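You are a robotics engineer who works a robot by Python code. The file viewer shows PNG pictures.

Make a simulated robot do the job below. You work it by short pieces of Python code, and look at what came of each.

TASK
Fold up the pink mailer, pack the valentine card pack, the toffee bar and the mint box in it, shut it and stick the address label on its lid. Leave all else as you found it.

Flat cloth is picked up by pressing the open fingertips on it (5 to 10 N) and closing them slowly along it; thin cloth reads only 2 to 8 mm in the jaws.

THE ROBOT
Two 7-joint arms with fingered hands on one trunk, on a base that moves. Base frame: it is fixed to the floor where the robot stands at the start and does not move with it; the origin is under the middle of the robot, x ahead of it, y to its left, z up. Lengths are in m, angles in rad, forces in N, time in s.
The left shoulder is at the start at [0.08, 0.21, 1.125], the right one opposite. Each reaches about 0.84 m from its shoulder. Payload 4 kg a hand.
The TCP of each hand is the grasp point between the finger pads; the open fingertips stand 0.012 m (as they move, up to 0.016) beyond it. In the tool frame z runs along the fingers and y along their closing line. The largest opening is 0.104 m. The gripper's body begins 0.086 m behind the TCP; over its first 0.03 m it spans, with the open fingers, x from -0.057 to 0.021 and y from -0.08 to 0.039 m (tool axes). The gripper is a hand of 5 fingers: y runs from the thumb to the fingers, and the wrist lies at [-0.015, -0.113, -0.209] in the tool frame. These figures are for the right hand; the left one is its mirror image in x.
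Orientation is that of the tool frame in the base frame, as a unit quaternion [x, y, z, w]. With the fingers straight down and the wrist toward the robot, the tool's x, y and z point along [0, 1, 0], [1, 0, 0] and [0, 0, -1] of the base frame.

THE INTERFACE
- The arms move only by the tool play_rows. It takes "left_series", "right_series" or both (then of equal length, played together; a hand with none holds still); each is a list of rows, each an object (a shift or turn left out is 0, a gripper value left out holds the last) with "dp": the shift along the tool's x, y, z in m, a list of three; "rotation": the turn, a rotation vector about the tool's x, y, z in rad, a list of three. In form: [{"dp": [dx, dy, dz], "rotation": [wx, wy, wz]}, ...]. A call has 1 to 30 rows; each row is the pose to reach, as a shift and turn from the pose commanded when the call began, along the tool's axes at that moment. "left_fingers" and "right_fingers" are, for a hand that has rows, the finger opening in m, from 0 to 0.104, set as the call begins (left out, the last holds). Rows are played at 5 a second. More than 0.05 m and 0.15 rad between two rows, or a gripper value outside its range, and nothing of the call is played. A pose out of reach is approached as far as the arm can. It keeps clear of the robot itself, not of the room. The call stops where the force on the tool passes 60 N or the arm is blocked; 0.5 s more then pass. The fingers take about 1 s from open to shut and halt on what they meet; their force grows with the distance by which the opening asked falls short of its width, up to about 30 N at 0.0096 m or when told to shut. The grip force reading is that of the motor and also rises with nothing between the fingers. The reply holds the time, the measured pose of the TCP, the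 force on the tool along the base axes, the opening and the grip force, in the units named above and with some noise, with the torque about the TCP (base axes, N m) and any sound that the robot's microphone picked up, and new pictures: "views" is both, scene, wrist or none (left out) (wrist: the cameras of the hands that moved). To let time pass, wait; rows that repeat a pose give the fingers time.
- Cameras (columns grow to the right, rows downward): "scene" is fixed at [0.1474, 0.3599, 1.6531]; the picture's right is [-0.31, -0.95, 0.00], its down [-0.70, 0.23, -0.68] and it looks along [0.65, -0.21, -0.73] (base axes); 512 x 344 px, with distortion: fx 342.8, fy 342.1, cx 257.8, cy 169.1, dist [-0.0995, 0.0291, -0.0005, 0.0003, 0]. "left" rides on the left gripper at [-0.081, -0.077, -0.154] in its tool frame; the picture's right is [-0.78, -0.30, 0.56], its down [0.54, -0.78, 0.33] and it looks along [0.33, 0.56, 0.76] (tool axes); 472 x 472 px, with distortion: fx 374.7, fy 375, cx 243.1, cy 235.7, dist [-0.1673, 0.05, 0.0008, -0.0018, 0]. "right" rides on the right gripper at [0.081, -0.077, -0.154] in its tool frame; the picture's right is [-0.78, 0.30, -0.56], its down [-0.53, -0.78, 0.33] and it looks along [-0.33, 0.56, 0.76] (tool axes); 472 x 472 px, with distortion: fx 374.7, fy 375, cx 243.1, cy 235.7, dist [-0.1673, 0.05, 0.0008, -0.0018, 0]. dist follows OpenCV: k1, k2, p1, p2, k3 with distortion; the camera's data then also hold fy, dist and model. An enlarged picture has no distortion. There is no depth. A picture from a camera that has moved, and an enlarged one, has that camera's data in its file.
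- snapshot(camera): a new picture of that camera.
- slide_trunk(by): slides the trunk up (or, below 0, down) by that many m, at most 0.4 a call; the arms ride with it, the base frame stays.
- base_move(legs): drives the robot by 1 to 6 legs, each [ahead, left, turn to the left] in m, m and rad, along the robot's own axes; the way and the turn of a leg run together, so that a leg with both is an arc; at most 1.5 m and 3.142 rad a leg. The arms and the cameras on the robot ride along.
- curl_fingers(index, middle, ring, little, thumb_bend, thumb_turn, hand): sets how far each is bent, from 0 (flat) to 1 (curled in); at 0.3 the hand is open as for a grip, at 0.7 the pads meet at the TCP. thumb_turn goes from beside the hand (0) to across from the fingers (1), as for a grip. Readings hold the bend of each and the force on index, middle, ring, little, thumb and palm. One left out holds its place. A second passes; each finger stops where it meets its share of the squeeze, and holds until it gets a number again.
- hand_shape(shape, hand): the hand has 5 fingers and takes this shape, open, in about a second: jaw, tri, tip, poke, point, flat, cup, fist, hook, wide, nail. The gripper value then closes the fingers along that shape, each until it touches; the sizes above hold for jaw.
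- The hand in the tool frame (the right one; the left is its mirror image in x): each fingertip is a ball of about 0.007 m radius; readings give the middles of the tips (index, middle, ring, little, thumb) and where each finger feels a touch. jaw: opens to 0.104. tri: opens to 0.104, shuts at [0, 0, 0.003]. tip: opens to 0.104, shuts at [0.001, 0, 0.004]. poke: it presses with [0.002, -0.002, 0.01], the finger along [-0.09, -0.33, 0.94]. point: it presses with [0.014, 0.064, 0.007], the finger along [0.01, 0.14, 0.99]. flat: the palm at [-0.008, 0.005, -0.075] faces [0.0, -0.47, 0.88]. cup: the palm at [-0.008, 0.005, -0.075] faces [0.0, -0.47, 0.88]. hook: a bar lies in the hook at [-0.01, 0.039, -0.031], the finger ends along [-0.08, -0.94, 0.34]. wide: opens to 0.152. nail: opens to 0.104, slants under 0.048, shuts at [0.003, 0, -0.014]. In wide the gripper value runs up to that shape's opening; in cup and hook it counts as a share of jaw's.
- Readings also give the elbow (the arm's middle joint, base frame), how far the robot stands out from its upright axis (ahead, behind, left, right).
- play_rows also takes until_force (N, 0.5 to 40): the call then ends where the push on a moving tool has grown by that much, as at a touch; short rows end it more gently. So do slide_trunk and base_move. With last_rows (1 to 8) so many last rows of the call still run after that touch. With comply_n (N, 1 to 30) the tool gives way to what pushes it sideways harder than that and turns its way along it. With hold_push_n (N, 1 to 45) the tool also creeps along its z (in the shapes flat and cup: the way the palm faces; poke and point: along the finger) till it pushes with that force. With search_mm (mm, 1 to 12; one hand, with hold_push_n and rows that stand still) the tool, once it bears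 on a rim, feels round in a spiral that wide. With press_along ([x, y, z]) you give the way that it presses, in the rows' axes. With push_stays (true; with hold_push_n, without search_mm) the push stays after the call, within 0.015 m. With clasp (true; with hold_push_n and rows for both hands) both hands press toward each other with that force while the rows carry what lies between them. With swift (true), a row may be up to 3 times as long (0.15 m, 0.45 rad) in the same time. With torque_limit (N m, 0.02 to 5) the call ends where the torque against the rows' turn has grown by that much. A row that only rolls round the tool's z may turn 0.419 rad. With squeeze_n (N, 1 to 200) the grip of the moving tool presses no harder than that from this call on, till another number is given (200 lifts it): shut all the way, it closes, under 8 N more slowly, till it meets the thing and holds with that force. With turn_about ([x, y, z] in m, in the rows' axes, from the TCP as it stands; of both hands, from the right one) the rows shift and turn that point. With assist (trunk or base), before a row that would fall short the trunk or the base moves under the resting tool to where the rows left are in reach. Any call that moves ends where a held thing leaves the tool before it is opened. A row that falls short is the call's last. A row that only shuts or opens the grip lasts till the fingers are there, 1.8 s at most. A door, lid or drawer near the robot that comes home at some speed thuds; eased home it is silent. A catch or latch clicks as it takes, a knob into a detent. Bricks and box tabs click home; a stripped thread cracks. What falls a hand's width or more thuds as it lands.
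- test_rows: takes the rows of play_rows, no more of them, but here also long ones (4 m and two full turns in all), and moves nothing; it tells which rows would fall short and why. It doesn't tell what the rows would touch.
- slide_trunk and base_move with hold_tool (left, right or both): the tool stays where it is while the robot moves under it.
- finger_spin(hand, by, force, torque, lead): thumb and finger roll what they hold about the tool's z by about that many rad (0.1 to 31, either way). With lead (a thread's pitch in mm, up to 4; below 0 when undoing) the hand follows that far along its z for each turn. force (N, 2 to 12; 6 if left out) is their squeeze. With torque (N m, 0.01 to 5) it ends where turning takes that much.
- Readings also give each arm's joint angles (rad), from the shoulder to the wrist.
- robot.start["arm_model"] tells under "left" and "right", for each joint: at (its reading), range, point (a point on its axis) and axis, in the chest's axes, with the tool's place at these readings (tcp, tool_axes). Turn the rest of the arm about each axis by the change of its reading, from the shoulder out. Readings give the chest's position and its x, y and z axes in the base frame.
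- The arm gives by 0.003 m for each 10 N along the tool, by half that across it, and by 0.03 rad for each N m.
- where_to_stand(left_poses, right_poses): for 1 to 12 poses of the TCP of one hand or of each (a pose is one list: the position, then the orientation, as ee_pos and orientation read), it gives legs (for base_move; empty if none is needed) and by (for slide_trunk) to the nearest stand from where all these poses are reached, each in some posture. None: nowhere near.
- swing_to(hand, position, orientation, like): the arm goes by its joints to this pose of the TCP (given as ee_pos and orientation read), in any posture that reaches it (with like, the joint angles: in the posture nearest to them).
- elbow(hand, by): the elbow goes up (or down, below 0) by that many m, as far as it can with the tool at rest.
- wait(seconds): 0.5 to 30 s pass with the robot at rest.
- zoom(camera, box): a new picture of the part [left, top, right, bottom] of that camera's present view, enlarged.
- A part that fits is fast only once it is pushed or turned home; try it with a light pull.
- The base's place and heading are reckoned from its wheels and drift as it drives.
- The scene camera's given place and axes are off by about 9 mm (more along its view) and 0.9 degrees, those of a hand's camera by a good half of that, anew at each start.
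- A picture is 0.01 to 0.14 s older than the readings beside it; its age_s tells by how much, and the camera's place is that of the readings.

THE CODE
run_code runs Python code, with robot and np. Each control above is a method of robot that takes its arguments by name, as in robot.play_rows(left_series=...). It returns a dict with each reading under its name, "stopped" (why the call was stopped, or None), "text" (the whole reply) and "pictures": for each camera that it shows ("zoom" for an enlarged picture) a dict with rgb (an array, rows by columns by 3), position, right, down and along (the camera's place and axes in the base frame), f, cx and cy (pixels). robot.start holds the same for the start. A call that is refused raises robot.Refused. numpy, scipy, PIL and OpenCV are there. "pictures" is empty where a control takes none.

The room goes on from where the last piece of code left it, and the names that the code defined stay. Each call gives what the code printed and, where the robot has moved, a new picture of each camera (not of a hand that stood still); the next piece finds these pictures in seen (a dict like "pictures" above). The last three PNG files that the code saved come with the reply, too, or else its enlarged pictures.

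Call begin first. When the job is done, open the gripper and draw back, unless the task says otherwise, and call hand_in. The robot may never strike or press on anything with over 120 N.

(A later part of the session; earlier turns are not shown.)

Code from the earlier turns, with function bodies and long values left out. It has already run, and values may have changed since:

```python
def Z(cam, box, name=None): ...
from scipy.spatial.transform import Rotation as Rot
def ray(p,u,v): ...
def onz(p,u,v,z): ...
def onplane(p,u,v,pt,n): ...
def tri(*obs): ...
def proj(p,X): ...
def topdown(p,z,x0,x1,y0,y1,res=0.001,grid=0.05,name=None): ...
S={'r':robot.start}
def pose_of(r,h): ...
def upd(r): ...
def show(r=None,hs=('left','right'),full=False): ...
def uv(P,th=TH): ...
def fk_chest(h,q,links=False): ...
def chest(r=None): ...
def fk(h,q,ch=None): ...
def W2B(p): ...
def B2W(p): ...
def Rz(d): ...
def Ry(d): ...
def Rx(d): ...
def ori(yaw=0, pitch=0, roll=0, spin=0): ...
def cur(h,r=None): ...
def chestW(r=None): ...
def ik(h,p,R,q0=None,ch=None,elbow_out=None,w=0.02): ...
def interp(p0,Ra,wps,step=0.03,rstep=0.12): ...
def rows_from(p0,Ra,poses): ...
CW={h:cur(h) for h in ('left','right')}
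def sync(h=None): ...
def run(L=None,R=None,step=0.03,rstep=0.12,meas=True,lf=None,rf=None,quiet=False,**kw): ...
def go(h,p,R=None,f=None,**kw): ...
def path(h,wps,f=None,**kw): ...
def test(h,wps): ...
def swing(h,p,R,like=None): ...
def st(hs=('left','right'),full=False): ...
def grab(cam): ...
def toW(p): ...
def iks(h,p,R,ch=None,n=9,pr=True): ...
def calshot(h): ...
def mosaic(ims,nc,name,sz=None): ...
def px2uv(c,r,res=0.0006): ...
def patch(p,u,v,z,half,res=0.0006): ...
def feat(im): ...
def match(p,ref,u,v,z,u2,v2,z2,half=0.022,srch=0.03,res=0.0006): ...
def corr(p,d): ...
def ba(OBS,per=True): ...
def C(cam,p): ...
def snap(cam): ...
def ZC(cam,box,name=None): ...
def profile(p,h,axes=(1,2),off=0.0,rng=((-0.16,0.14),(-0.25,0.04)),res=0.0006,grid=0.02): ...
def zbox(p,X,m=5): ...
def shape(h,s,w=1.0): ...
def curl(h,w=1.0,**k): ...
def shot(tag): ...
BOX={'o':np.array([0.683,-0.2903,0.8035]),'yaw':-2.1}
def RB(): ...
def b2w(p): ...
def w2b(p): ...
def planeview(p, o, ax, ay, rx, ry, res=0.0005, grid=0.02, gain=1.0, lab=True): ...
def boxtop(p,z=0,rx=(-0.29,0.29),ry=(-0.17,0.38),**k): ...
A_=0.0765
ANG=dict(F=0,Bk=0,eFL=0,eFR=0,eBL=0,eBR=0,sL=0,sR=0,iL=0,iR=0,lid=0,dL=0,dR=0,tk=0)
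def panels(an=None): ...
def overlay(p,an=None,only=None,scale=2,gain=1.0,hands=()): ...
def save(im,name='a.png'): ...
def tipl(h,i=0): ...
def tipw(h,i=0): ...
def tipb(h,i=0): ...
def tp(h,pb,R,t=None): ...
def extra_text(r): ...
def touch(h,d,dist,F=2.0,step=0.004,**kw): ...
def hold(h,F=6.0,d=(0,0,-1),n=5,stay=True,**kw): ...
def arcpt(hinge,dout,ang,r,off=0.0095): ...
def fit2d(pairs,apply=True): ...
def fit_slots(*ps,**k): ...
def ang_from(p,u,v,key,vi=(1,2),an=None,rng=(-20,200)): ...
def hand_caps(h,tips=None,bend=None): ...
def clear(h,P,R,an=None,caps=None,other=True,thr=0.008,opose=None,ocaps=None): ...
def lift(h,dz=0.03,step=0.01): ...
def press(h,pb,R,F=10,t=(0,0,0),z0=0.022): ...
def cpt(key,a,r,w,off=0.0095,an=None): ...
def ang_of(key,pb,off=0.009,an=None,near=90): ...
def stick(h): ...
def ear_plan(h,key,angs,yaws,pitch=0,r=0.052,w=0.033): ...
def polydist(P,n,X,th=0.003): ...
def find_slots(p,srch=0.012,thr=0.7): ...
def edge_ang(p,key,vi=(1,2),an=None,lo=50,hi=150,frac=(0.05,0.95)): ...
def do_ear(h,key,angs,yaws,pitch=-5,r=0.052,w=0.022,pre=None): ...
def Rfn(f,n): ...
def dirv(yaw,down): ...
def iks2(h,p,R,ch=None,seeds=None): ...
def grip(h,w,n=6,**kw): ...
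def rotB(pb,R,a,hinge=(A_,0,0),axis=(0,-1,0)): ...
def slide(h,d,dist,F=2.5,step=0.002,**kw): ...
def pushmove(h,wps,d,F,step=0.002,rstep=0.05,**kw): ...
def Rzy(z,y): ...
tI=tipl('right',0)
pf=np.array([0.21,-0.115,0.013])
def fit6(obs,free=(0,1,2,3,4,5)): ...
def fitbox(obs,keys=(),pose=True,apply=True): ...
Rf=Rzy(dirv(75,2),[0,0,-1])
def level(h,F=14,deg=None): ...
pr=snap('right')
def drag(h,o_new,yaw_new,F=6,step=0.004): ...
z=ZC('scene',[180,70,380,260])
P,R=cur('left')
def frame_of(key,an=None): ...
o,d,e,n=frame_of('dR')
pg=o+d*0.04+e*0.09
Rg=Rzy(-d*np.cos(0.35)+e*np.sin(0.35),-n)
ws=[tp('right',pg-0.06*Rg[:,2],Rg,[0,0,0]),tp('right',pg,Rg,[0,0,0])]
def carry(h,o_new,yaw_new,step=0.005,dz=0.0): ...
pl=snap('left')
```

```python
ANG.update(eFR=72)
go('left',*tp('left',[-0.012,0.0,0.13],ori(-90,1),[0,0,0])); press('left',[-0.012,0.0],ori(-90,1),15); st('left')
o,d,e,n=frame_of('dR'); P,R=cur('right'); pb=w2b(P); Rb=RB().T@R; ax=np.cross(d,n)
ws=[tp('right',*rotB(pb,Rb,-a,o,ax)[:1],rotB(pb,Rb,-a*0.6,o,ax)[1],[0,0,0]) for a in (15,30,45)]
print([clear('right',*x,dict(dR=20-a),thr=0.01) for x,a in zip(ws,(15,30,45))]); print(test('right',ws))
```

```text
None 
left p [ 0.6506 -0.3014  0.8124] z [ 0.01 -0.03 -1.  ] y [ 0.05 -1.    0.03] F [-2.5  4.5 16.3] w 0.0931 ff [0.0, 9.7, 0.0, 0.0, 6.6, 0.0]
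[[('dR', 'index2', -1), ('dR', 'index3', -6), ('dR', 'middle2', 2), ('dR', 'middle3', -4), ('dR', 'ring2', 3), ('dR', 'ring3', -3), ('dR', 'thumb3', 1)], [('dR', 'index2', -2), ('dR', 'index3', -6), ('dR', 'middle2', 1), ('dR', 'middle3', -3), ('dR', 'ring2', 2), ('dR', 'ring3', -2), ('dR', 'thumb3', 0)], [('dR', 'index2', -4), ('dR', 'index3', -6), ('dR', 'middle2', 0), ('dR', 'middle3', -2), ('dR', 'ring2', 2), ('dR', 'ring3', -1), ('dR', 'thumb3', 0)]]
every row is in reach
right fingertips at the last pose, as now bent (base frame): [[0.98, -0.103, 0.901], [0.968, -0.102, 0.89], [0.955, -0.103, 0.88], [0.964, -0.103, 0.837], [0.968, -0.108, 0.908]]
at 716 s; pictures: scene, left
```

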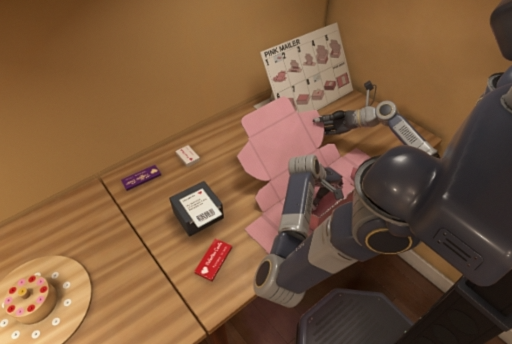

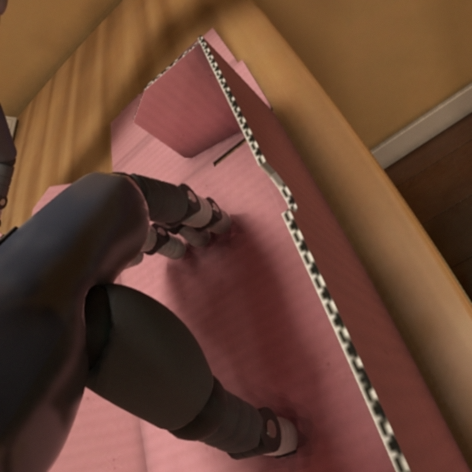

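```python
grip('right',0.06,n=6,squeeze_n=200); P,R=cur('right'); go('right',P-0.08*R[:,2],R,step=0.02)
shape('right','flat',1.5); tm=tipl('right',1); print(np.array(S['r']['right_fingertips']))
def backpose(a,r=0.095,Y=-0.08,gam=0,dl=4,off=0.0095):
    ca,sa=np.cos(np.radians(a)),np.sin(np.radians(a)); d=np.array([ca,0,sa]); n=np.array([-sa,0,ca])
    f=np.array([0,1.,0])*np.cos(np.radians(gam))-d*np.sin(np.radians(gam)); f=f*np.cos(np.radians(dl))+n*np.sin(np.radians(dl))
    return tp('right',np.array([A_,Y,0])+d*r-n*off,Rfn(f,n),tm)
c,Rc=chestW(); ch2=(c+[0,0,-0.10],Rc)
for a,r_,g in ((38,0.115,8),(45,0.115,5),(65,0.105,0),(90,0.095,0),(110,0.095,5),(128,0.095,10)):
    x=backpose(a,r_,gam=g); print(a,clear('right',*x,dict(Bk=max(a,44),lid=0,dR=10),other=a<80,thr=0.005)); iks2('right',*x,ch2)
print('left'); iks2('left',*cur('left'),ch2)
```

```text
[[ 0.0113  0.0964 -0.0239]
 [-0.0115  0.1057 -0.0192]
 [-0.0329  0.0971 -0.0242]
 [-0.0542  0.0731 -0.0335]
 [ 0.0402  0.0557 -0.047 ]]
38 [('Bk', 'little3', 4), ('eBR', 'little3', 4), ('dR', 'little3', 4)]
   none
45 [('Bk', 'little3', -3), ('eBR', 'little2', 0), ('eBR', 'little3', -3), ('lid', 'index2', 0), ('lid', 'index3', -1), ('lid', 'little3', 3), ('lid', 'middle2', 2), ('lid', 'middle3', 1), ('lid', 'ring2', 1), ('lid', 'ring3', 0), ('dR', 'index2', 0), ('dR', 'index3', 2), ('dR', 'little2', 4), ('dR', 'little3', -4), ('dR', 'middle2', 2), ('dR', 'ring2', 1), ('dR', 'ring3', 2), ('dR', 'thumb2', -4), ('dR', 'thumb3', -2)]
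   none
65 [('Bk', 'little3', -6), ('eBR', 'little1', 4), ('eBR', 'little2', -4), ('eBR', 'little3', -6), ('lid', 'index2', 0), ('lid', 'index3', -1), ('lid', 'little3', 4), ('lid', 'middle2', 2), ('lid', 'middle3', 1), ('lid', 'ring2', 1), ('lid', 'ring3', 0), ('dR', 'index2', 0), ('dR', 'index3', 2), ('dR', 'middle2', 3), ('dR', 'ring2', 1), ('dR', 'ring3', 2), ('dR', 'thumb2', -3), ('dR', 'thumb3', -1)]
   [ 0.65  1.24 -2.14  0.58  0.19  1.97  2.98] elbow [ 0.59 -0.66  1.05] margin 0.02
   [ 0.65  1.24 -2.14  0.58  0.19  1.97  2.98] elbow [ 0.59 -0.66  1.05] margin 0.02
   [ 0.62  1.27 -2.26  0.58 -2.84 -1.98 -0.2 ] elbow [ 0.59 -0.66  1.06] margin 0.02
   [ 0.62  1.27 -2.26  0.58 -2.84 -1.98 -0.2 ] elbow [ 0.59 -0.66  1.06] margin 0.02
90 [('Bk', 'little3', -6), ('Bk', 'ring2', 1), ('Bk', 'ring3', 0), ('eBR', 'little1', 2), ('eBR', 'little2', -4), ('eBR', 'little3', -6), ('eBR', 'palm', -1), ('eBR', 'ring2', 3), ('eBR', 'ring3', 5), ('lid', 'index2', 0), ('lid', 'index3', -1), ('lid', 'middle2', 2), ('lid', 'middle3', 1), ('lid', 'ring2', 1), ('lid', 'ring3', 0), ('dR', 'index2', 0), ('dR', 'index3', 2), ('dR', 'middle2', 3), ('dR', 'ring2', 1), ('dR', 'ring3', 2), ('dR', 'thumb2', -3), ('dR', 'thumb3', -1)]
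   [ 0.85  1.27 -2.07  0.89 -0.08  1.8   2.56] elbow [ 0.55 -0.71  1.06] margin 0.21
   [ 0.88  1.19 -1.89  0.89 -0.24  1.81  2.65] elbow [ 0.53 -0.71  1.03] margin 0.19
   [ 0.91  0.98 -1.44  0.88 -0.65  1.91  2.85] elbow [ 0.5  -0.68  0.96] margin 0.10
   [ 0.69  1.44 -2.52  0.89  0.35  1.83  2.33] elbow [ 0.59 -0.68  1.11] margin 0.04
110 [('Bk', 'little3', -5), ('Bk', 'ring2', 2), ('Bk', 'ring3', 0), ('eBR', 'little1', 4), ('eBR', 'little2', -4), ('eBR', 'little3', -6), ('eBR', 'ring2', 4), ('lid', 'index2', 0), ('lid', 'index3', -1), ('lid', 'middle2', 2), ('lid', 'middle3', 1), ('lid', 'ring2', 1), ('lid', 'ring3', 0), ('dR', 'index2', 0), ('dR', 'index3', 2), ('dR', 'middle2', 2), ('dR', 'ring2', 1), ('dR', 'ring3', 2), ('dR', 'thumb2', -4), ('dR', 'thumb3', -2)]
   [ 1.02  1.35 -2.07  1.17 -0.24  1.57  2.28] elbow [ 0.51 -0.74  1.08] margin 0.44
   [ 0.96  1.44 -2.23  1.17 -0.07  1.55  2.17] elbow [ 0.53 -0.73  1.11] margin 0.34
   [ 1.11  0.98 -1.53  1.17 -0.79  1.75  2.61] elbow [ 0.46 -0.71  0.97] margin 0.26
   [ 1.11  0.92 -1.42  1.18  2.26 -1.8  -0.48] elbow [ 0.46 -0.7   0.95] margin 0.20
128 [('Bk', 'little3', -2), ('Bk', 'ring2', 3), ('Bk', 'ring3', 1), ('eBR', 'little2', -4), ('eBR', 'little3', -6), ('eBR', 'ring2', 5), ('lid', 'index2', 0), ('lid', 'index3', -1), ('lid', 'middle2', 2), ('lid', 'middle3', 1), ('lid', 'ring2', 2), ('lid', 'ring3', 0), ('dR', 'index2', 1), ('dR', 'index3', 2), ('dR', 'middle2', 2), ('dR', 'ring2', 2), ('dR', 'ring3', 2), ('dR', 'thumb2', -5), ('dR', 'thumb3', -3)]
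   [ 1.33  1.01 -1.67  1.42  2.26 -1.56 -0.78] elbow [ 0.41 -0.73  0.97] margin 0.45
   [ 1.33  0.96 -1.62  1.42 -0.93  1.59  2.39] elbow [ 0.41 -0.72  0.96] margin 0.42
   [ 1.14  1.47 -2.2   1.42 -0.22  1.3   1.94] elbow [ 0.48 -0.76  1.11] margin 0.36
   [ 1.07  1.55 -2.33  1.42 -0.05  1.28  1.82] elbow [ 0.5  -0.75  1.14] margin 0.24
left
   [ 0.58  1.18 -1.73  1.83  1.33 -0.86 -0.29] elbow [0.59 0.11 1.03] margin 0.73
   [ 0.46  1.56 -2.02  1.83  1.58 -0.47 -0.22] elbow [0.63 0.09 1.14] margin 0.55
   [ 0.38  0.47 -1.    1.83  0.87 -1.52 -0.64] elbow [0.48 0.01 0.86] margin 0.49
   [ 0.51  0.6  -1.22  1.83 -2.16  1.4   2.59] elbow [0.5  0.04 0.88] margin 0.41
at 725 s; pictures: scene, right
```

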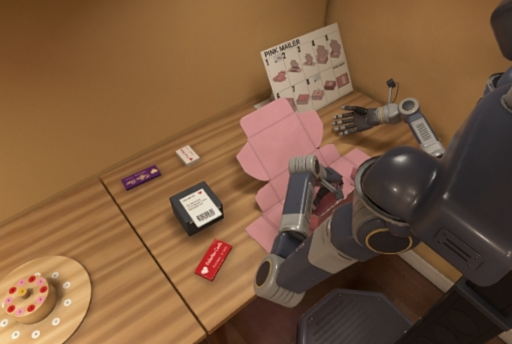

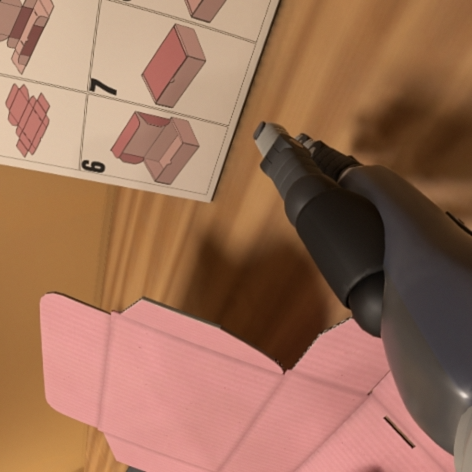

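```python
curl('right',index=0.18,middle=0.2,ring=0.18,little=0.0,thumb_bend=0.0,thumb_turn=0.0,w=2.0); print(S['r']['right_bend'],np.array(S['r']['right_fingertips']))
tm=tipl('right',1); caps=hand_caps('right')
def backpose(a,r=0.095,Y=-0.085,gam=0,dl=4,off=0.0095,roll=0):
    ca,sa=np.cos(np.radians(a)),np.sin(np.radians(a)); d=np.array([ca,0,sa]); n=np.array([-sa,0,ca])
    f=np.array([0,1.,0])*np.cos(np.radians(gam))-d*np.sin(np.radians(gam)); f=f*np.cos(np.radians(dl))+n*np.sin(np.radians(dl))
    R=Rot.from_rotvec(f*np.radians(roll)).as_matrix()@Rfn(f,n)
    return tp('right',np.array([A_,Y,0])+d*r-n*off,R,tm)
ch2=(c+[0,0,-0.0],Rc)
for a,r_,g,dl in ((45,0.10,0,-18),(65,0.10,0,-18),(90,0.095,0,-16),(110,0.095,6,-12),(128,0.095,12,-10)):
    x=backpose(a,r_,gam=g,dl=dl); print(a,clear('right',*x,dict(Bk=max(a,44),lid=0,dR=10),caps=caps,other=a<80,thr=0.003)); iks2('right',*x,ch2)
```

```text
[0.18, 0.2, 0.18, 0.0, 0.0, 0.02] [[ 0.0085  0.0748 -0.0059]
 [-0.011   0.0765  0.0001]
 [-0.0295  0.0769 -0.007 ]
 [-0.0545  0.076  -0.0376]
 [ 0.1073 -0.0461 -0.0908]]
45 [('eBR', 'little1', 1), ('eBR', 'palm', -1), ('lid', 'index3', 3), ('lid', 'middle3', 1)]
   [ 0.6   0.79 -0.84  0.44  2.04 -1.76  0.31] elbow [ 0.53 -0.6   1.01] margin 0.24
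   [ 0.63  0.82 -1.07  0.44 -0.9   1.72 -2.86] elbow [ 0.53 -0.62  1.02] margin 0.14
   [ 0.38  0.73  0.07  0.43 -1.84  1.92 -2.82] elbow [ 0.54 -0.54  1.  ] margin 0.08
   [ 0.38  0.72  0.07  0.44  1.3  -1.92  0.32] elbow [ 0.54 -0.54  1.  ] margin 0.08
65 [('eBR', 'little1', 1), ('eBR', 'palm', -1), ('lid', 'index3', 3), ('lid', 'middle3', 1)]
   [ 0.82  0.69 -1.03  0.72  2.11 -1.7   0.06] elbow [ 0.48 -0.62  1.  ] margin 0.30
   [ 0.84  1.05 -2.03  0.72 -0.06  1.52  2.9 ] elbow [ 0.53 -0.68  1.09] margin 0.10
   [ 0.7   1.2  -2.49  0.72  0.47  1.56  2.71] elbow [ 0.58 -0.67  1.14] margin 0.07
   [ 0.45  0.56 -0.04  0.72  1.44 -1.95  0.11] elbow [ 0.5  -0.54  0.97] margin 0.05
90 [('eBR', 'little1', 1), ('eBR', 'palm', -2), ('lid', 'index3', 3), ('lid', 'middle3', 1)]
   [ 0.98  0.98 -1.98  0.84 -0.22  1.53  2.48] elbow [ 0.49 -0.7   1.07] margin 0.48
   [ 0.94  1.04 -2.12  0.84 -0.05  1.52  2.41] elbow [ 0.51 -0.7   1.09] margin 0.45
   [ 1.03  0.72 -1.42  0.84 -0.81  1.66  2.7 ] elbow [ 0.45 -0.65  1.01] margin 0.30
   [ 0.97  0.61 -1.11  0.84  2.08 -1.75 -0.37] elbow [ 0.45 -0.62  0.98] margin 0.26
110 [('lid', 'middle3', 1)]
   [ 1.07  1.08 -2.13  1.01 -0.22  1.41  2.1 ] elbow [ 0.48 -0.72  1.1 ] margin 0.44
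   [ 1.18  0.72 -1.52  1.01 -0.92  1.61  2.41] elbow [ 0.42 -0.67  1.01] margin 0.40
   [ 1.16  0.64 -1.35  1.01  2.08 -1.68 -0.68] elbow [ 0.42 -0.65  0.99] margin 0.33
   [ 1.01  1.15 -2.25  1.01 -0.05  1.4   2.02] elbow [ 0.5  -0.72  1.12] margin 0.32
128 [('lid', 'middle3', 1)]
   [ 1.41  0.73 -1.71  1.21 -0.97  1.47  2.13] elbow [ 0.38 -0.68  1.01] margin 0.46
   [ 1.41  0.73 -1.71  1.21  2.17 -1.47 -1.01] elbow [ 0.38 -0.68  1.01] margin 0.46
   [ 1.17  1.16 -2.28  1.21 -0.16  1.21  1.72] elbow [ 0.46 -0.74  1.13] margin 0.29
   [ 1.11  1.22 -2.37  1.21 -0.01  1.21  1.64] elbow [ 0.48 -0.74  1.15] margin 0.19
at 731 s; pictures: scene, right
```

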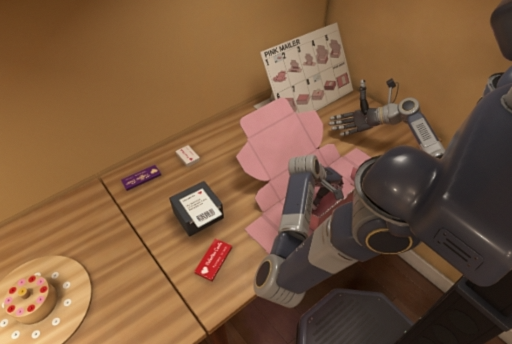

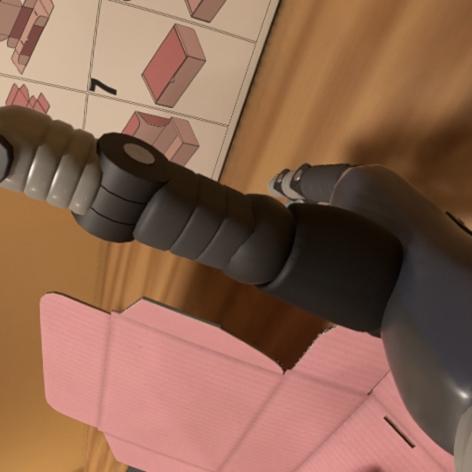

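```python
for a in (85,90,95): print(a,[c for c in clear('left',*cur('left'),dict(Bk=a,lid=3,dR=20),other=False) if c[0] not in('base','table')])
K=dict(Y=-0.093,dl=-19,gam=2)
pre=[backpose(40,0.107,Y=-0.19,dl=-24,gam=2,off=0.018),backpose(40,0.107,Y=-0.093,dl=-22,gam=2,off=0.014)]
ws=[backpose(a,0.105,**K) for a in (48,60,70,80,90)]
for p_,R_ in interp(*cur('right'),pre,0.02,0.2):
    c_=clear('right',p_,R_,dict(dR=20),thr=0.003,caps=caps)
    if c_: print(w2b(p_),c_)
print(test('right',pre+ws))
```

```text
85 []
90 []
95 [('lid', 'wrist', 1), ('tk', 'wrist', 3), ('dL', 'wrist', 2)]
right hand would fall short: row 1 (row 1: joint 4 at its end (1 is at the shoulder); short by 0.001 m and 0.052 rad; another posture of the arm reaches the last pose; with assist the robot looks for a place from which the rows are in reach)
right fingertips at the last pose, as now bent (base frame): [[0.842, -0.112, 0.925], [0.838, -0.109, 0.906], [0.845, -0.113, 0.887], [0.869, -0.132, 0.863], [0.84, -0.256, 1.029]]
at 733 s; pictures: scene
```

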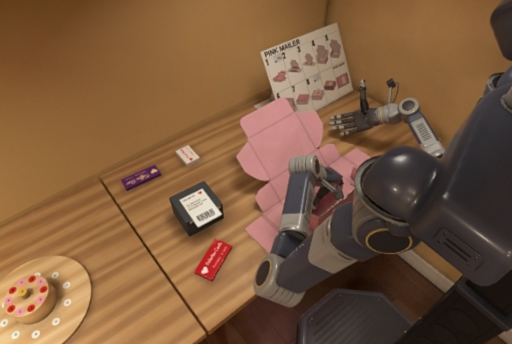

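```python
pre=[backpose(38,0.105,Y=-0.185,dl=-34,gam=0,off=0.02),backpose(38,0.105,Y=-0.13,dl=-28,gam=0,off=0.02),backpose(40,0.105,Y=-0.093,dl=-24,gam=2,off=0.014)]
for p_,R_ in interp(*cur('right'),pre,0.02,0.2):
    c_=clear('right',p_,R_,dict(dR=20),thr=0.003,caps=caps)
    if c_: print(w2b(p_),c_)
t_=test('right',pre+ws); print(t_)
if t_.startswith('every'):
    path('right',pre,step=0.012); st('right',True)
    for x in ws:
        go('right',*x,step=0.005,rstep=0.05,meas=False); print(tipb('right',1),tipb('left',1)); st('right')
        if tipb('left',1)[2]>0.014: break
    st(full=True); upd(robot.wait(seconds=1))
    z=ZC('scene',[200,60,400,260]); save(overlay(z,dict(Bk=86,lid=2)))
```

```text
every row is in reach
right fingertips at the last pose, as now bent (base frame): [[0.842, -0.112, 0.925], [0.838, -0.109, 0.906], [0.845, -0.113, 0.887], [0.869, -0.132, 0.863], [0.84, -0.256, 1.029]]
right p [ 0.798  -0.4193  0.9177] z [-0.36  0.88  0.32] y [ 0.54  0.48 -0.69] F [ 0.7  0.4 -0.3] w 0.1632 ff [0.1, 0.0, 0.0, 0.3, 0.0, 0.0]
   j [0.55, 0.705, -0.45, 0.593, 1.634, -1.765, 0.501] elbow [ 0.5201 -0.5785  0.9962] bend [0.18, 0.2, 0.18, 0.0, 0.0, 0.02]
[ 0.1498 -0.093   0.072 ] [-0.0021 -0.0602  0.0097]
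right p [ 0.7805 -0.4272  0.925 ] z [-0.45  0.83  0.33] y [ 0.59  0.56 -0.58] F [ 0.8 -0.1 -1.4] w 0.1632 ff [0.0, 1.0, 0.0, 0.0, 0.0, 0.0]
[ 0.1389 -0.0927  0.0855] [-0.0024 -0.0599  0.0103]
right p [ 0.754  -0.4278  0.9303] z [-0.51  0.83  0.23] y [ 0.7   0.56 -0.44] F [ 1.  -0.4 -0.8] w 0.1639 ff [0.6, 0.4, 0.1, 0.1, 0.1, 0.0]
[ 0.1143 -0.0924  0.0961] [-0.0021 -0.0602  0.0097]
right p [ 0.7324 -0.4298  0.9306] z [-0.55  0.82  0.14] y [ 0.77  0.56 -0.31] F [ 2.2  0.1 -0.8] w 0.1622 ff [0.1, 2.1, 0.0, 0.0, 0.1, 0.1]
[ 0.105  -0.095   0.1024] [-0.0027 -0.0603  0.0093]
right p [ 0.7103 -0.432   0.928 ] z [-0.56  0.82  0.06] y [ 0.81  0.57 -0.16] F [ 1.6  0.4 -1. ] w 0.1632 ff [0.6, 0.7, 0.0, 0.1, 0.1, 0.0]
[ 0.0891 -0.0931  0.1059] [-0.0023 -0.0603  0.0091]
right p [ 0.6895 -0.4325  0.9181] z [-0.57  0.82 -0.03] y [ 0.82  0.57 -0.02] F [0.8 1.6 0.4] w 0.1643 ff [0.0, 1.0, 0.4, 0.0, 0.0, 0.1]
left p [ 0.6496 -0.3021  0.8134] z [ 0.01 -0.03 -1.  ] y [ 0.05 -1.    0.03] F [-0.1  1.6 15.5] w 0.0934 ff [0.1, 7.5, 0.0, 0.0, 6.9, 0.1]
   j [0.688, 0.527, -1.522, 1.646, 0.944, -1.121, -0.716] elbow [0.4732 0.0527 0.9768] bend [0.32, 0.3, 0.3, 0.3, 0.36, 0.97]
right p [ 0.6895 -0.4325  0.9181] z [-0.57  0.82 -0.03] y [ 0.82  0.57 -0.02] F [0.8 1.6 0.4] w 0.1643 ff [0.0, 1.0, 0.4, 0.0, 0.0, 0.1]
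   j [0.761, 0.41, -0.417, 0.993, 1.621, -1.923, -0.232] elbow [ 0.4359 -0.5493  0.9516] bend [0.15, 0.18, 0.18, 0.0, 0.0, 0.02]
at 748 s; pictures: scene, right, a.png
```

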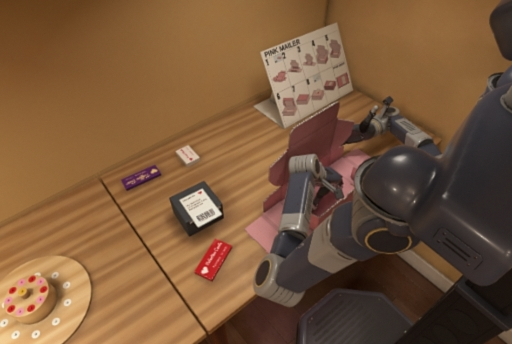

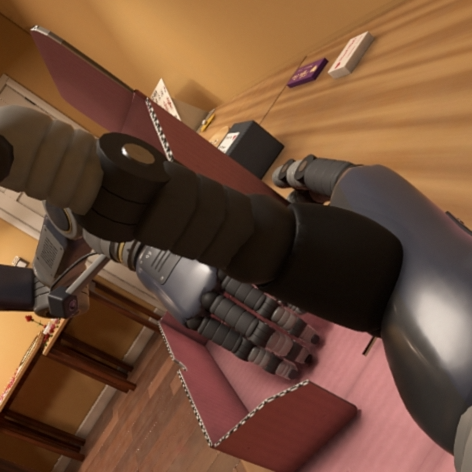

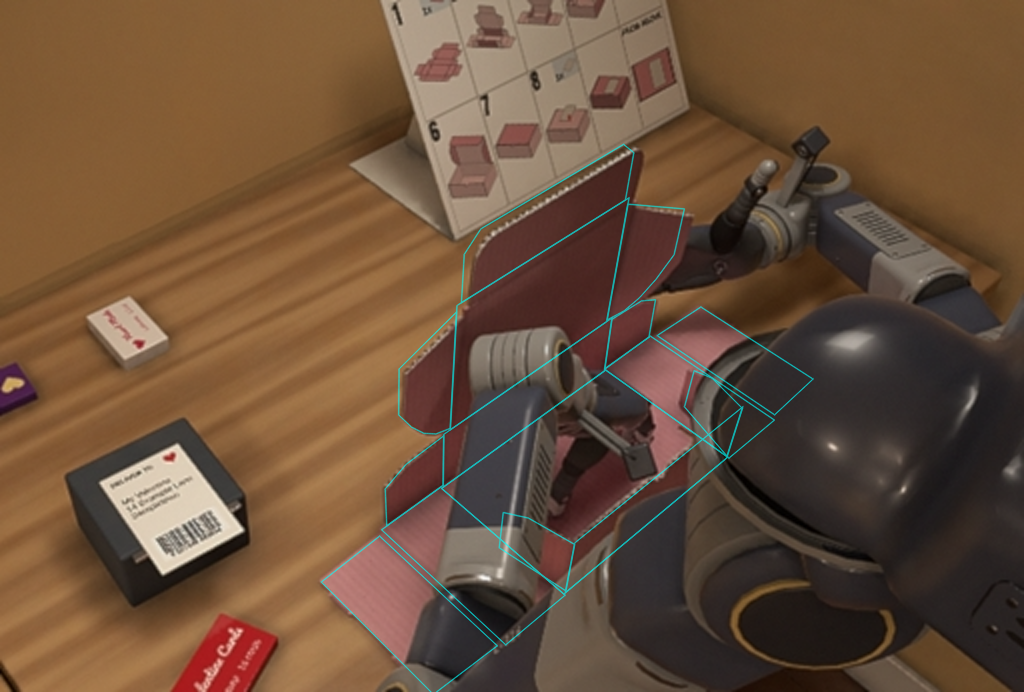

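```python
path('right',[backpose(a,0.105,**K) for a in (75,60,53)],step=0.008,meas=False); st('right')
ANG.update(Bk=57,lid=0)
for pb,yw in (([0.0,0.235,0.012],0),([0.0,0.235,0.012],-20),([-0.01,0.205,0.012],-45),([-0.02,0.20,0.012],-60),([-0.03,0.205,0.012],-90)):
    x=tp('left',pb,ori(yw,1),[0,0,0]); tips=[w2b(x[0]+x[1]@tipl('left',i)).round(3) for i in (1,4)]
    cs=[]
    for a in (60,90,105,118,130): cs+=[(a,)+c for c in clear('left',*x,dict(Bk=a,lid=6),other=False,thr=0.012) if c[0] not in('base','table','sL','iL')]
    print(pb,yw,tips,cs); iks2('left',*x)
```

```text
right p [ 0.7697 -0.429   0.9274] z [-0.48  0.83  0.29] y [ 0.64  0.56 -0.52] F [ 0.  -0.8 -0.4] w 0.1631 ff [0.1, 0.0, 0.0, 0.1, 0.1, 0.0]
[0.0, 0.235, 0.012] 0 [array([0.06 , 0.245, 0.009]), array([-0.06 ,  0.235,  0.01 ])] []
   [ 0.72 -0.47 -0.47  2.08 -0.03 -1.01 -0.3 ] elbow [ 0.25 -0.15  0.98] margin 0.48
   [ 0.54 -0.44 -0.36  2.08 -0.03 -1.02 -0.19] elbow [ 0.24 -0.12  0.97] margin 0.48
   [ 0.59 -0.45 -0.39  2.08 -0.03 -1.01 -0.22] elbow [ 0.25 -0.13  0.97] margin 0.48
   [ 0.1  -0.4  -0.07  2.08 -0.03 -1.02  0.02] elbow [ 0.24 -0.07  0.97] margin 0.48
[0.0, 0.235, 0.012] -20 [array([0.059, 0.224, 0.009]), array([-0.056,  0.255,  0.01 ])] []
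   [ 0.83 -0.38 -0.43  2.05  0.3  -1.21 -0.8 ] elbow [ 0.28 -0.15  0.96] margin 0.52
   [ 0.83 -0.39 -0.43  2.05  0.3  -1.21 -0.8 ] elbow [ 0.28 -0.15  0.96] margin 0.52
   [ 0.72 -0.37 -0.35  2.05  0.31 -1.19 -0.75] elbow [ 0.27 -0.13  0.96] margin 0.52
   [ 0.51 -0.35 -0.21  2.05  0.33 -1.17 -0.68] elbow [ 0.26 -0.11  0.96] margin 0.52
[-0.01, 0.205, 0.012] -45 [array([0.039, 0.17 , 0.009]), array([-0.053,  0.247,  0.01 ])] [(90, 'eBL', 'little2', 8), (90, 'eBL', 'little3', 9), (105, 'eBL', 'little2', -1), (105, 'eBL', 'little3', 1), (105, 'eBL', 'middle1', 11), (105, 'eBL', 'ring1', 2), (105, 'eBL', 'ring2', 2), (105, 'eBL', 'ring3', 7), (118, 'eBL', 'index1', 9), (118, 'eBL', 'index2', 11), (118, 'eBL', 'little2', 3), (118, 'eBL', 'little3', 0), (118, 'eBL', 'middle1', -3), (118, 'eBL', 'middle2', -1), (118, 'eBL', 'middle3', 12), (118, 'eBL', 'ring1', -4), (118, 'eBL', 'ring2', -9), (118, 'eBL', 'ring3', -1), (118, 'dL', 'palm', 9), (130, 'eBL', 'index1', -3), (130, 'eBL', 'index2', -2), (130, 'eBL', 'index3', 11), (130, 'eBL', 'little2', 12), (130, 'eBL', 'little3', 4), (130, 'eBL', 'middle1', -5), (130, 'eBL', 'middle2', -10), (130, 'eBL', 'middle3', 2), (130, 'eBL', 'ring1', 5), (130, 'eBL', 'ring2', -9), (130, 'eBL', 'ring3', -8), (130, 'dL', 'index1', 9), (130, 'dL', 'palm', 5)]
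   [ 0.48 -0.25 -0.18  1.99  0.53 -1.4  -1.04] elbow [ 0.29 -0.1   0.95] margin 0.58
   [ 0.9  -0.29 -0.51  1.99  0.46 -1.46 -1.15] elbow [ 0.3  -0.13  0.95] margin 0.55
   [-1.    1.05  2.26  1.99 -0.2  -1.6  -2.12] elbow [ 0.5  -0.29  1.1 ] margin 0.31
   [ 1.49  1.08 -2.27  1.99  0.7  -0.58  0.14] elbow [0.38 0.21 1.1 ] margin 0.30
[-0.02, 0.2, 0.012] -60 [array([0.019, 0.153, 0.009]), array([-0.05 ,  0.252,  0.01 ])] [(105, 'eBL', 'little2', 7), (105, 'eBL', 'little3', 8), (118, 'eBL', 'little1', 8), (118, 'eBL', 'little2', -6), (118, 'eBL', 'little3', -5), (118, 'eBL', 'ring1', 2), (118, 'eBL', 'ring2', 3), (118, 'dL', 'palm', 11), (130, 'eBL', 'little1', 12), (130, 'eBL', 'little2', -1), (130, 'eBL', 'little3', -9), (130, 'eBL', 'middle1', 4), (130, 'eBL', 'middle2', 5), (130, 'eBL', 'ring1', -5), (130, 'eBL', 'ring2', -7), (130, 'eBL', 'ring3', 4), (130, 'dL', 'index1', -5), (130, 'dL', 'index2', 11), (130, 'dL', 'middle1', 6), (130, 'dL', 'middle2', 12), (130, 'dL', 'palm', -8)]
   [ 0.5  -0.18 -0.18  1.94  0.61 -1.57 -1.25] elbow [ 0.31 -0.09  0.94] margin 0.44
   [ 0.87 -0.2  -0.49  1.94  0.56 -1.61 -1.32] elbow [ 0.31 -0.11  0.95] margin 0.40
   [ 0.94 -0.21 -0.55  1.94  0.54 -1.62 -1.33] elbow [ 0.32 -0.11  0.95] margin 0.39
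   [ 0.95 -0.21 -0.55  1.94  0.54 -1.62 -1.33] elbow [ 0.32 -0.12  0.95] margin 0.39
[-0.03, 0.205, 0.012] -90 [array([-0.02 ,  0.145,  0.009]), array([-0.03 ,  0.265,  0.01 ])] [(60, 'eFL', 'ring2', 11), (90, 'eFL', 'ring2', 11), (105, 'eFL', 'ring2', 11), (118, 'eFL', 'ring2', 11), (118, 'dL', 'palm', 5), (130, 'eFL', 'ring2', 11), (130, 'eBL', 'little2', 10), (130, 'eBL', 'little3', 11), (130, 'dL', 'index1', 11), (130, 'dL', 'little1', 5), (130, 'dL', 'little2', 7), (130, 'dL', 'middle1', 0), (130, 'dL', 'palm', -4), (130, 'dL', 'ring1', 0), (130, 'dL', 'ring2', 12)]
   [ 1.39  1.04 -2.04  1.78 -1.58  0.94  1.96] elbow [0.4  0.2  1.09] margin 0.48
   [ 1.18  1.33 -2.24  1.78  1.9  -0.6  -1.26] elbow [0.47 0.22 1.18] margin 0.32
   [ 1.04  0.01 -0.75  1.78  0.69 -1.89 -1.61] elbow [ 0.35 -0.06  0.94] margin 0.12
   [ 0.89  0.01 -0.6   1.78  0.69 -1.89 -1.62] elbow [ 0.35 -0.06  0.94] margin 0.12
at 753 s; pictures: scene, right
```

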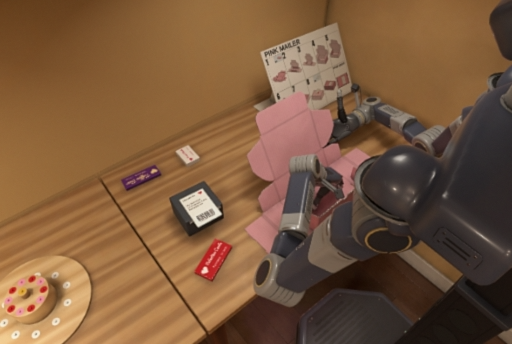

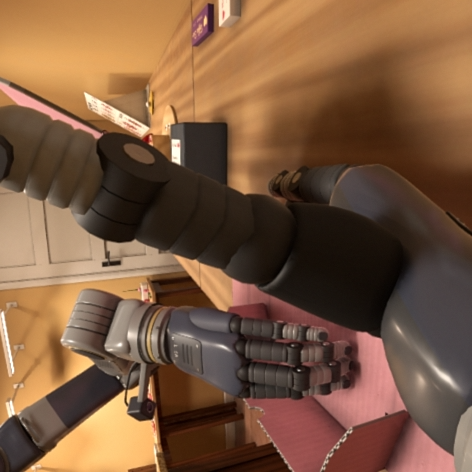

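```python
lift('left',0.10,0.02)
path('left',[tp('left',[-0.03,0.13,0.13],ori(-60,0),[0,0,0]),tp('left',[0.0,0.23,0.10],ori(-25,1),[0,0,0])]); st('left',True)
press('left',[0.0,0.228],ori(-20,1),22); st('left',True)
pl=snap('left'); fit_slots(pl)
ws=[backpose(a,0.103,Y=-0.09,dl=dl,gam=g) for a,dl,g in ((65,-19,2),(80,-19,2),(92,-18,4),(104,-17,7),(116,-16,11),(126,-15,14),(134,-15,17))]
for a,x in zip((62,76,87,99,111,121,129),ws): print(a,clear('right',*x,dict(Bk=a,lid=3,dR=20),caps=caps,thr=0.004))
print(test('right',ws)); save(overlay(pl))
```

```text
left p [ 0.6533 -0.0702  0.9008] z [ 0.01 -0.01 -1.  ] y [ 0.93 -0.38  0.01] F [1.  0.4 0.2] w 0.1011 ff [0.0, 0.0, 0.0, 0.1, 0.0, 0.0]
   j [1.799, 0.74, -1.993, 2.255, 0.597, -1.168, 0.147] elbow [0.3061 0.1442 1.0192] bend [0.32, 0.3, 0.3, 0.3, 0.29, 0.97]
None 
left p [ 0.65   -0.0732  0.8129] z [ 0.04 -0.01 -1.  ] y [ 0.95 -0.29  0.04] F [-4.4  3.1 22. ] w 0.0938 ff [0.1, 13.6, 0.0, 0.0, 9.1, 0.1]
   j [1.695, 0.911, -2.342, 2.054, 0.215, -0.777, 0.649] elbow [0.3298 0.1892 1.0615] bend [0.32, 0.3, 0.3, 0.3, 0.36, 0.98]
{}
62 [('lid', 'index2', 3), ('lid', 'index3', -1), ('lid', 'middle2', 1), ('lid', 'middle3', -3), ('lid', 'ring3', 1), ('dR', 'index2', 3), ('dR', 'index3', 1), ('dR', 'middle2', 1), ('dR', 'middle3', 2), ('dR', 'ring3', 3)]
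76 [('eBR', 'little1', 3), ('lid', 'index2', 1), ('lid', 'index3', -3), ('lid', 'middle2', -1), ('lid', 'middle3', -5), ('lid', 'ring3', 0), ('dR', 'index2', 1), ('dR', 'index3', -1), ('dR', 'middle2', -1), ('dR', 'middle3', 0), ('dR', 'ring2', 4), ('dR', 'ring3', 2)]
87 [('lid', 'index2', -1), ('lid', 'index3', -5), ('lid', 'middle2', -3), ('lid', 'middle3', -7), ('lid', 'ring2', 3), ('lid', 'ring3', -2), ('dR', 'index2', -1), ('dR', 'index3', -2), ('dR', 'middle2', -3), ('dR', 'middle3', -1), ('dR', 'ring2', 3), ('dR', 'ring3', 0)]
99 [('lid', 'index2', -1), ('lid', 'index3', -5), ('lid', 'middle2', -2), ('lid', 'middle3', -7), ('lid', 'ring3', -2), ('dR', 'index2', -1), ('dR', 'index3', -2), ('dR', 'middle2', -2), ('dR', 'middle3', -1), ('dR', 'ring2', 4), ('dR', 'ring3', 1)]
111 [('lid', 'index2', -1), ('lid', 'index3', -5), ('lid', 'middle2', -2), ('lid', 'middle3', -7), ('lid', 'ring3', -2), ('dR', 'index2', -1), ('dR', 'index3', -1), ('dR', 'middle2', -2), ('dR', 'middle3', -1), ('dR', 'ring3', 0)]
121 [('lid', 'index2', -1), ('lid', 'index3', -5), ('lid', 'middle2', -2), ('lid', 'middle3', -7), ('lid', 'ring3', -2), ('dR', 'index2', -1), ('dR', 'index3', -1), ('dR', 'middle2', -2), ('dR', 'middle3', -1), ('dR', 'ring3', 0)]
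129 [('lid', 'index2', -1), ('lid', 'index3', -5), ('lid', 'middle2', -2), ('lid', 'middle3', -7), ('lid', 'ring3', -2), ('dR', 'index2', -1), ('dR', 'index3', 0), ('dR', 'middle2', -2), ('dR', 'middle3', -1), ('dR', 'ring3', 0)]
every row is in reach
right fingertips at the last pose, as now bent (base frame): [[0.761, -0.138, 0.898], [0.772, -0.134, 0.882], [0.789, -0.139, 0.874], [0.824, -0.157, 0.873], [0.682, -0.285, 0.961]]
at 764 s; pictures: scene, left, a.png
```

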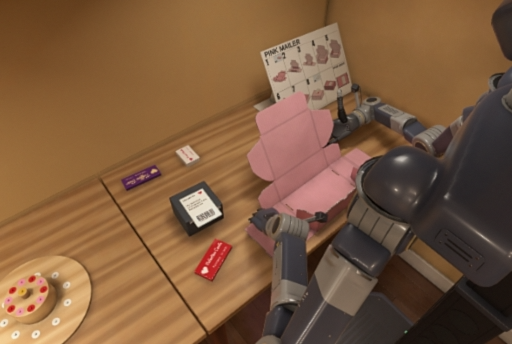

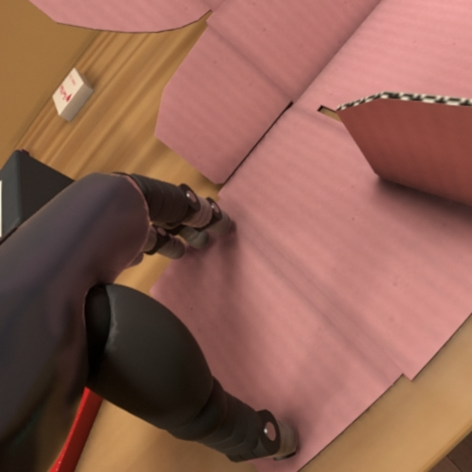

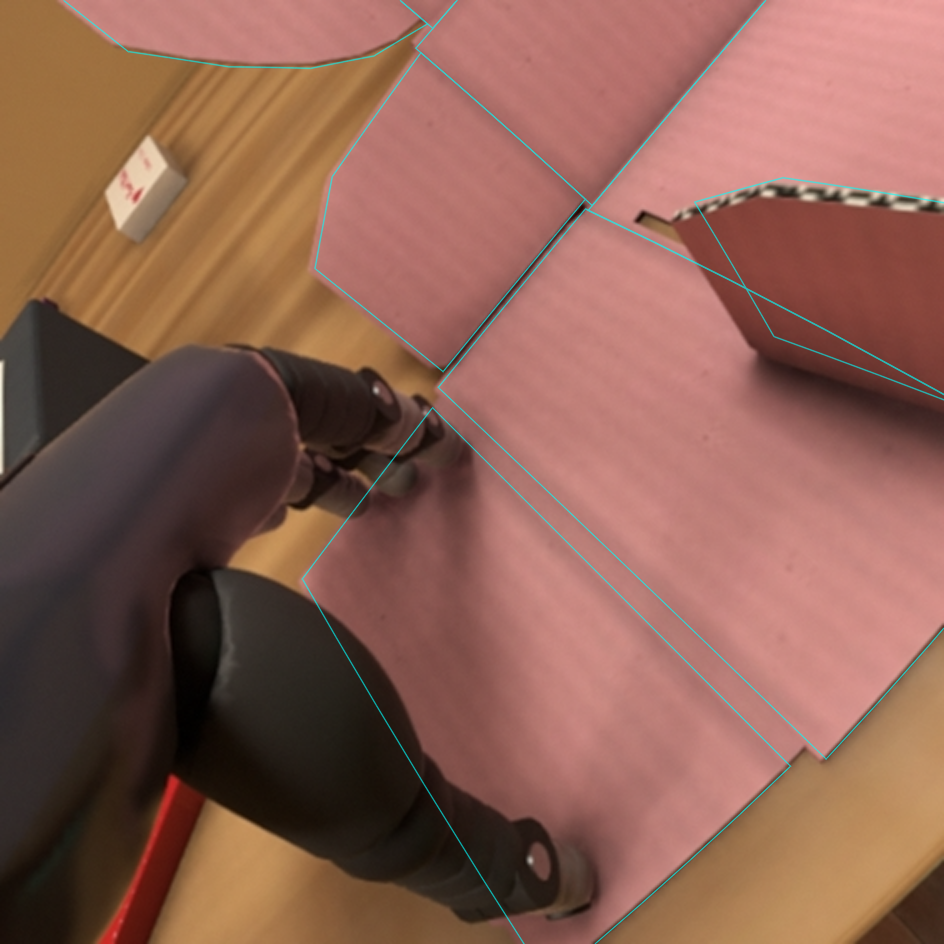

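```python
for x in ws[:6]:
    go('right',*x,step=0.005,rstep=0.05,meas=False); print(tipb('right',1),ang_of('Bk',tipb('right',1),near=100)); st('right')
st(full=True)
pl=snap('left'); save(overlay(pl,dict(Bk=121,lid=3)))
```

```text
[ 0.1243 -0.0911  0.0902] 67.0
right p [ 0.7417 -0.4271  0.9295] z [-0.53  0.83  0.19] y [ 0.74  0.56 -0.38] F [ 0.1  0.7 -0.3] w 0.1631 ff [0.0, 0.8, 0.0, 0.0, 0.1, 0.0]
[ 0.1    -0.0912  0.0994] 81.5
right p [ 0.7083 -0.43    0.9242] z [-0.57  0.82  0.06] y [ 0.81  0.57 -0.16] F [ 1.4  0.7 -0.8] w 0.1636 ff [0.1, 1.4, 0.0, 0.1, 0.0, 0.1]
[ 0.0789 -0.0903  0.101 ] 94.0
right p [ 0.684  -0.4315  0.9161] z [-0.58  0.81 -0.08] y [ 0.82  0.58 -0.  ] F [ 0.9 -1.2 -0.3] w 0.1632 ff [0.1, 1.6, 0.0, 0.1, 0.0, 0.1]
[ 0.056  -0.0905  0.1021] 106.5
right p [ 0.6628 -0.432   0.9033] z [-0.55  0.8  -0.24] y [0.8  0.59 0.14] F [ 1.7 -0.2 -0.6] w 0.1632 ff [0.1, 1.7, 0.1, 0.1, 0.0, 0.0]
[ 0.0319 -0.0921  0.0971] 119.5
right p [ 0.6424 -0.4346  0.8866] z [-0.48  0.78 -0.39] y [0.76 0.6  0.27] F [0.6 1.1 2.2] w 0.1632 ff [0.1, 1.6, 0.0, 0.0, 0.0, 0.0]
[ 0.0232 -0.092   0.0884] 126.0
right p [ 0.6268 -0.4343  0.871 ] z [-0.39  0.77 -0.5 ] y [0.71 0.6  0.37] F [ 1.2 -0.1  1.5] w 0.1627 ff [0.6, 1.2, 0.0, 0.0, 0.0, 0.0]
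left p [ 0.6507 -0.0738  0.8124] z [ 0.03 -0.01 -1.  ] y [ 0.95 -0.3   0.04] F [-2.1  3.2 23.2] w 0.0921 ff [0.0, 12.2, 0.0, 0.0, 10.6, 0.1]
   j [1.688, 0.913, -2.337, 2.053, 0.222, -0.773, 0.644] elbow [0.3324 0.1888 1.0629] bend [0.32, 0.3, 0.3, 0.3, 0.38, 0.97]
right p [ 0.6268 -0.4343  0.871 ] z [-0.39  0.77 -0.5 ] y [0.71 0.6  0.37] F [ 1.2 -0.1  1.5] w 0.1627 ff [0.6, 1.2, 0.0, 0.0, 0.0, 0.0]
   j [0.899, 0.169, -0.344, 1.295, 1.377, -1.995, -0.866] elbow [ 0.3839 -0.5037  0.9372] bend [0.19, 0.19, 0.18, 0.0, 0.0, 0.02]
at 779 s; pictures: scene, right, a.png
```

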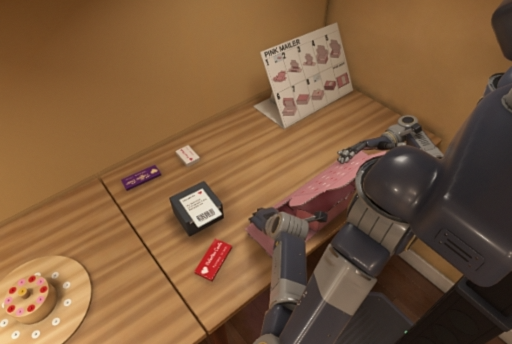

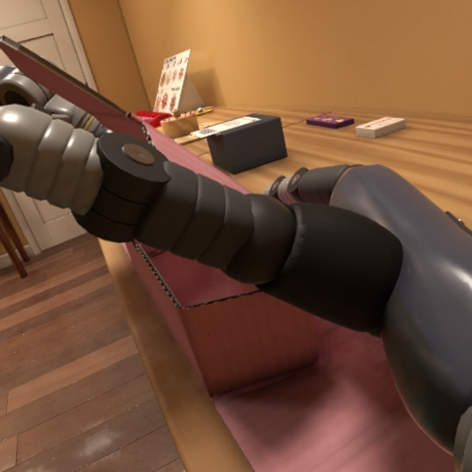

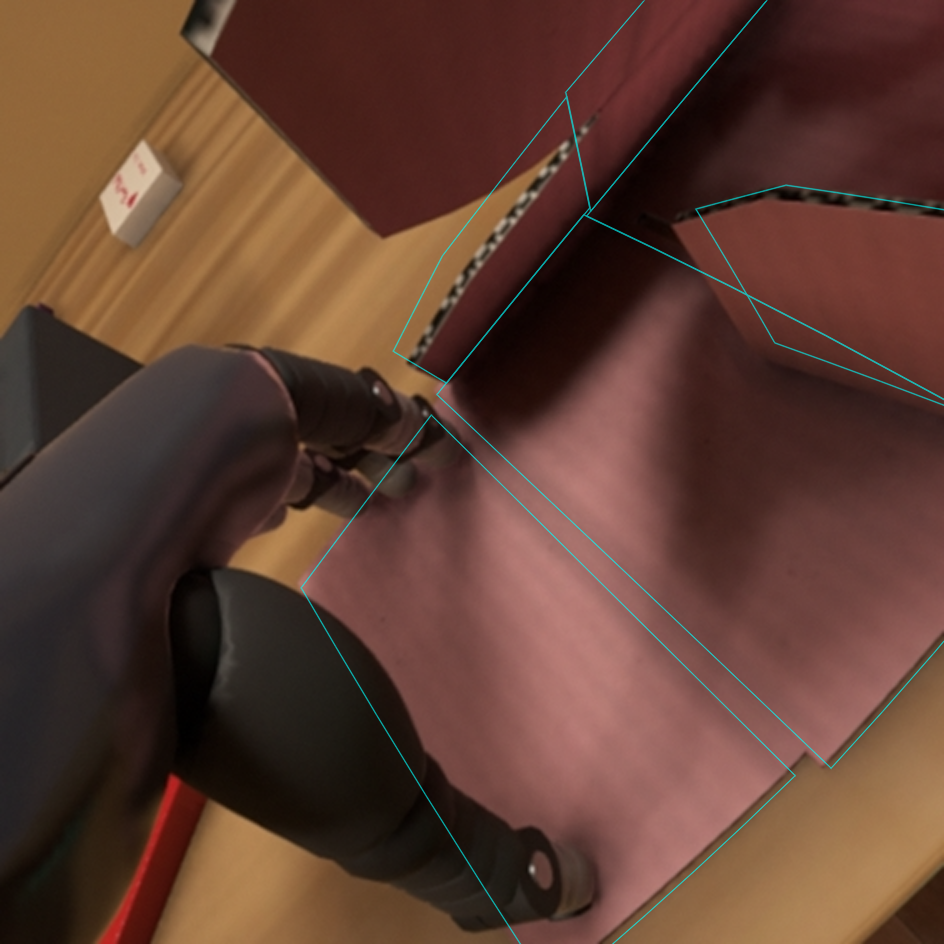

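```python
fitbox([(pl,(413,365),2,('eBL',2)),(pl,(595,120),2,('eBL',4)),(pl,(384,236),2,('dL',4)),(pl,(195,45),2,('dL',5))],keys=('Bk','lid'),pose=False)
path('right',[ws[4],ws[3],ws[2],ws[1]],step=0.008,rstep=0.08,meas=False); st('right')
pl=snap('left'); z=ZC('scene',[200,60,400,260]); save(overlay(pl,dict(Bk=95,lid=3)),'a.png'); save(overlay(z,dict(Bk=95,lid=3)),'b.png')
```

```text
o [ 0.6627 -0.3003  0.8015] yaw 3.0 {'Bk': -24.6, 'lid': 112.6} res [  3.6  -5.8 -35.2  44.8 -31.2  -8.7   0.9  36. ]
right p [ 0.7082 -0.4294  0.9213] z [-0.57  0.82  0.06] y [ 0.81  0.57 -0.16] F [-0.6  0.  -1. ] w 0.1633 ff [0.0, 0.0, 0.0, 0.1, 0.0, 0.1]
at 785 s; pictures: scene, right, a.png, b.png
```

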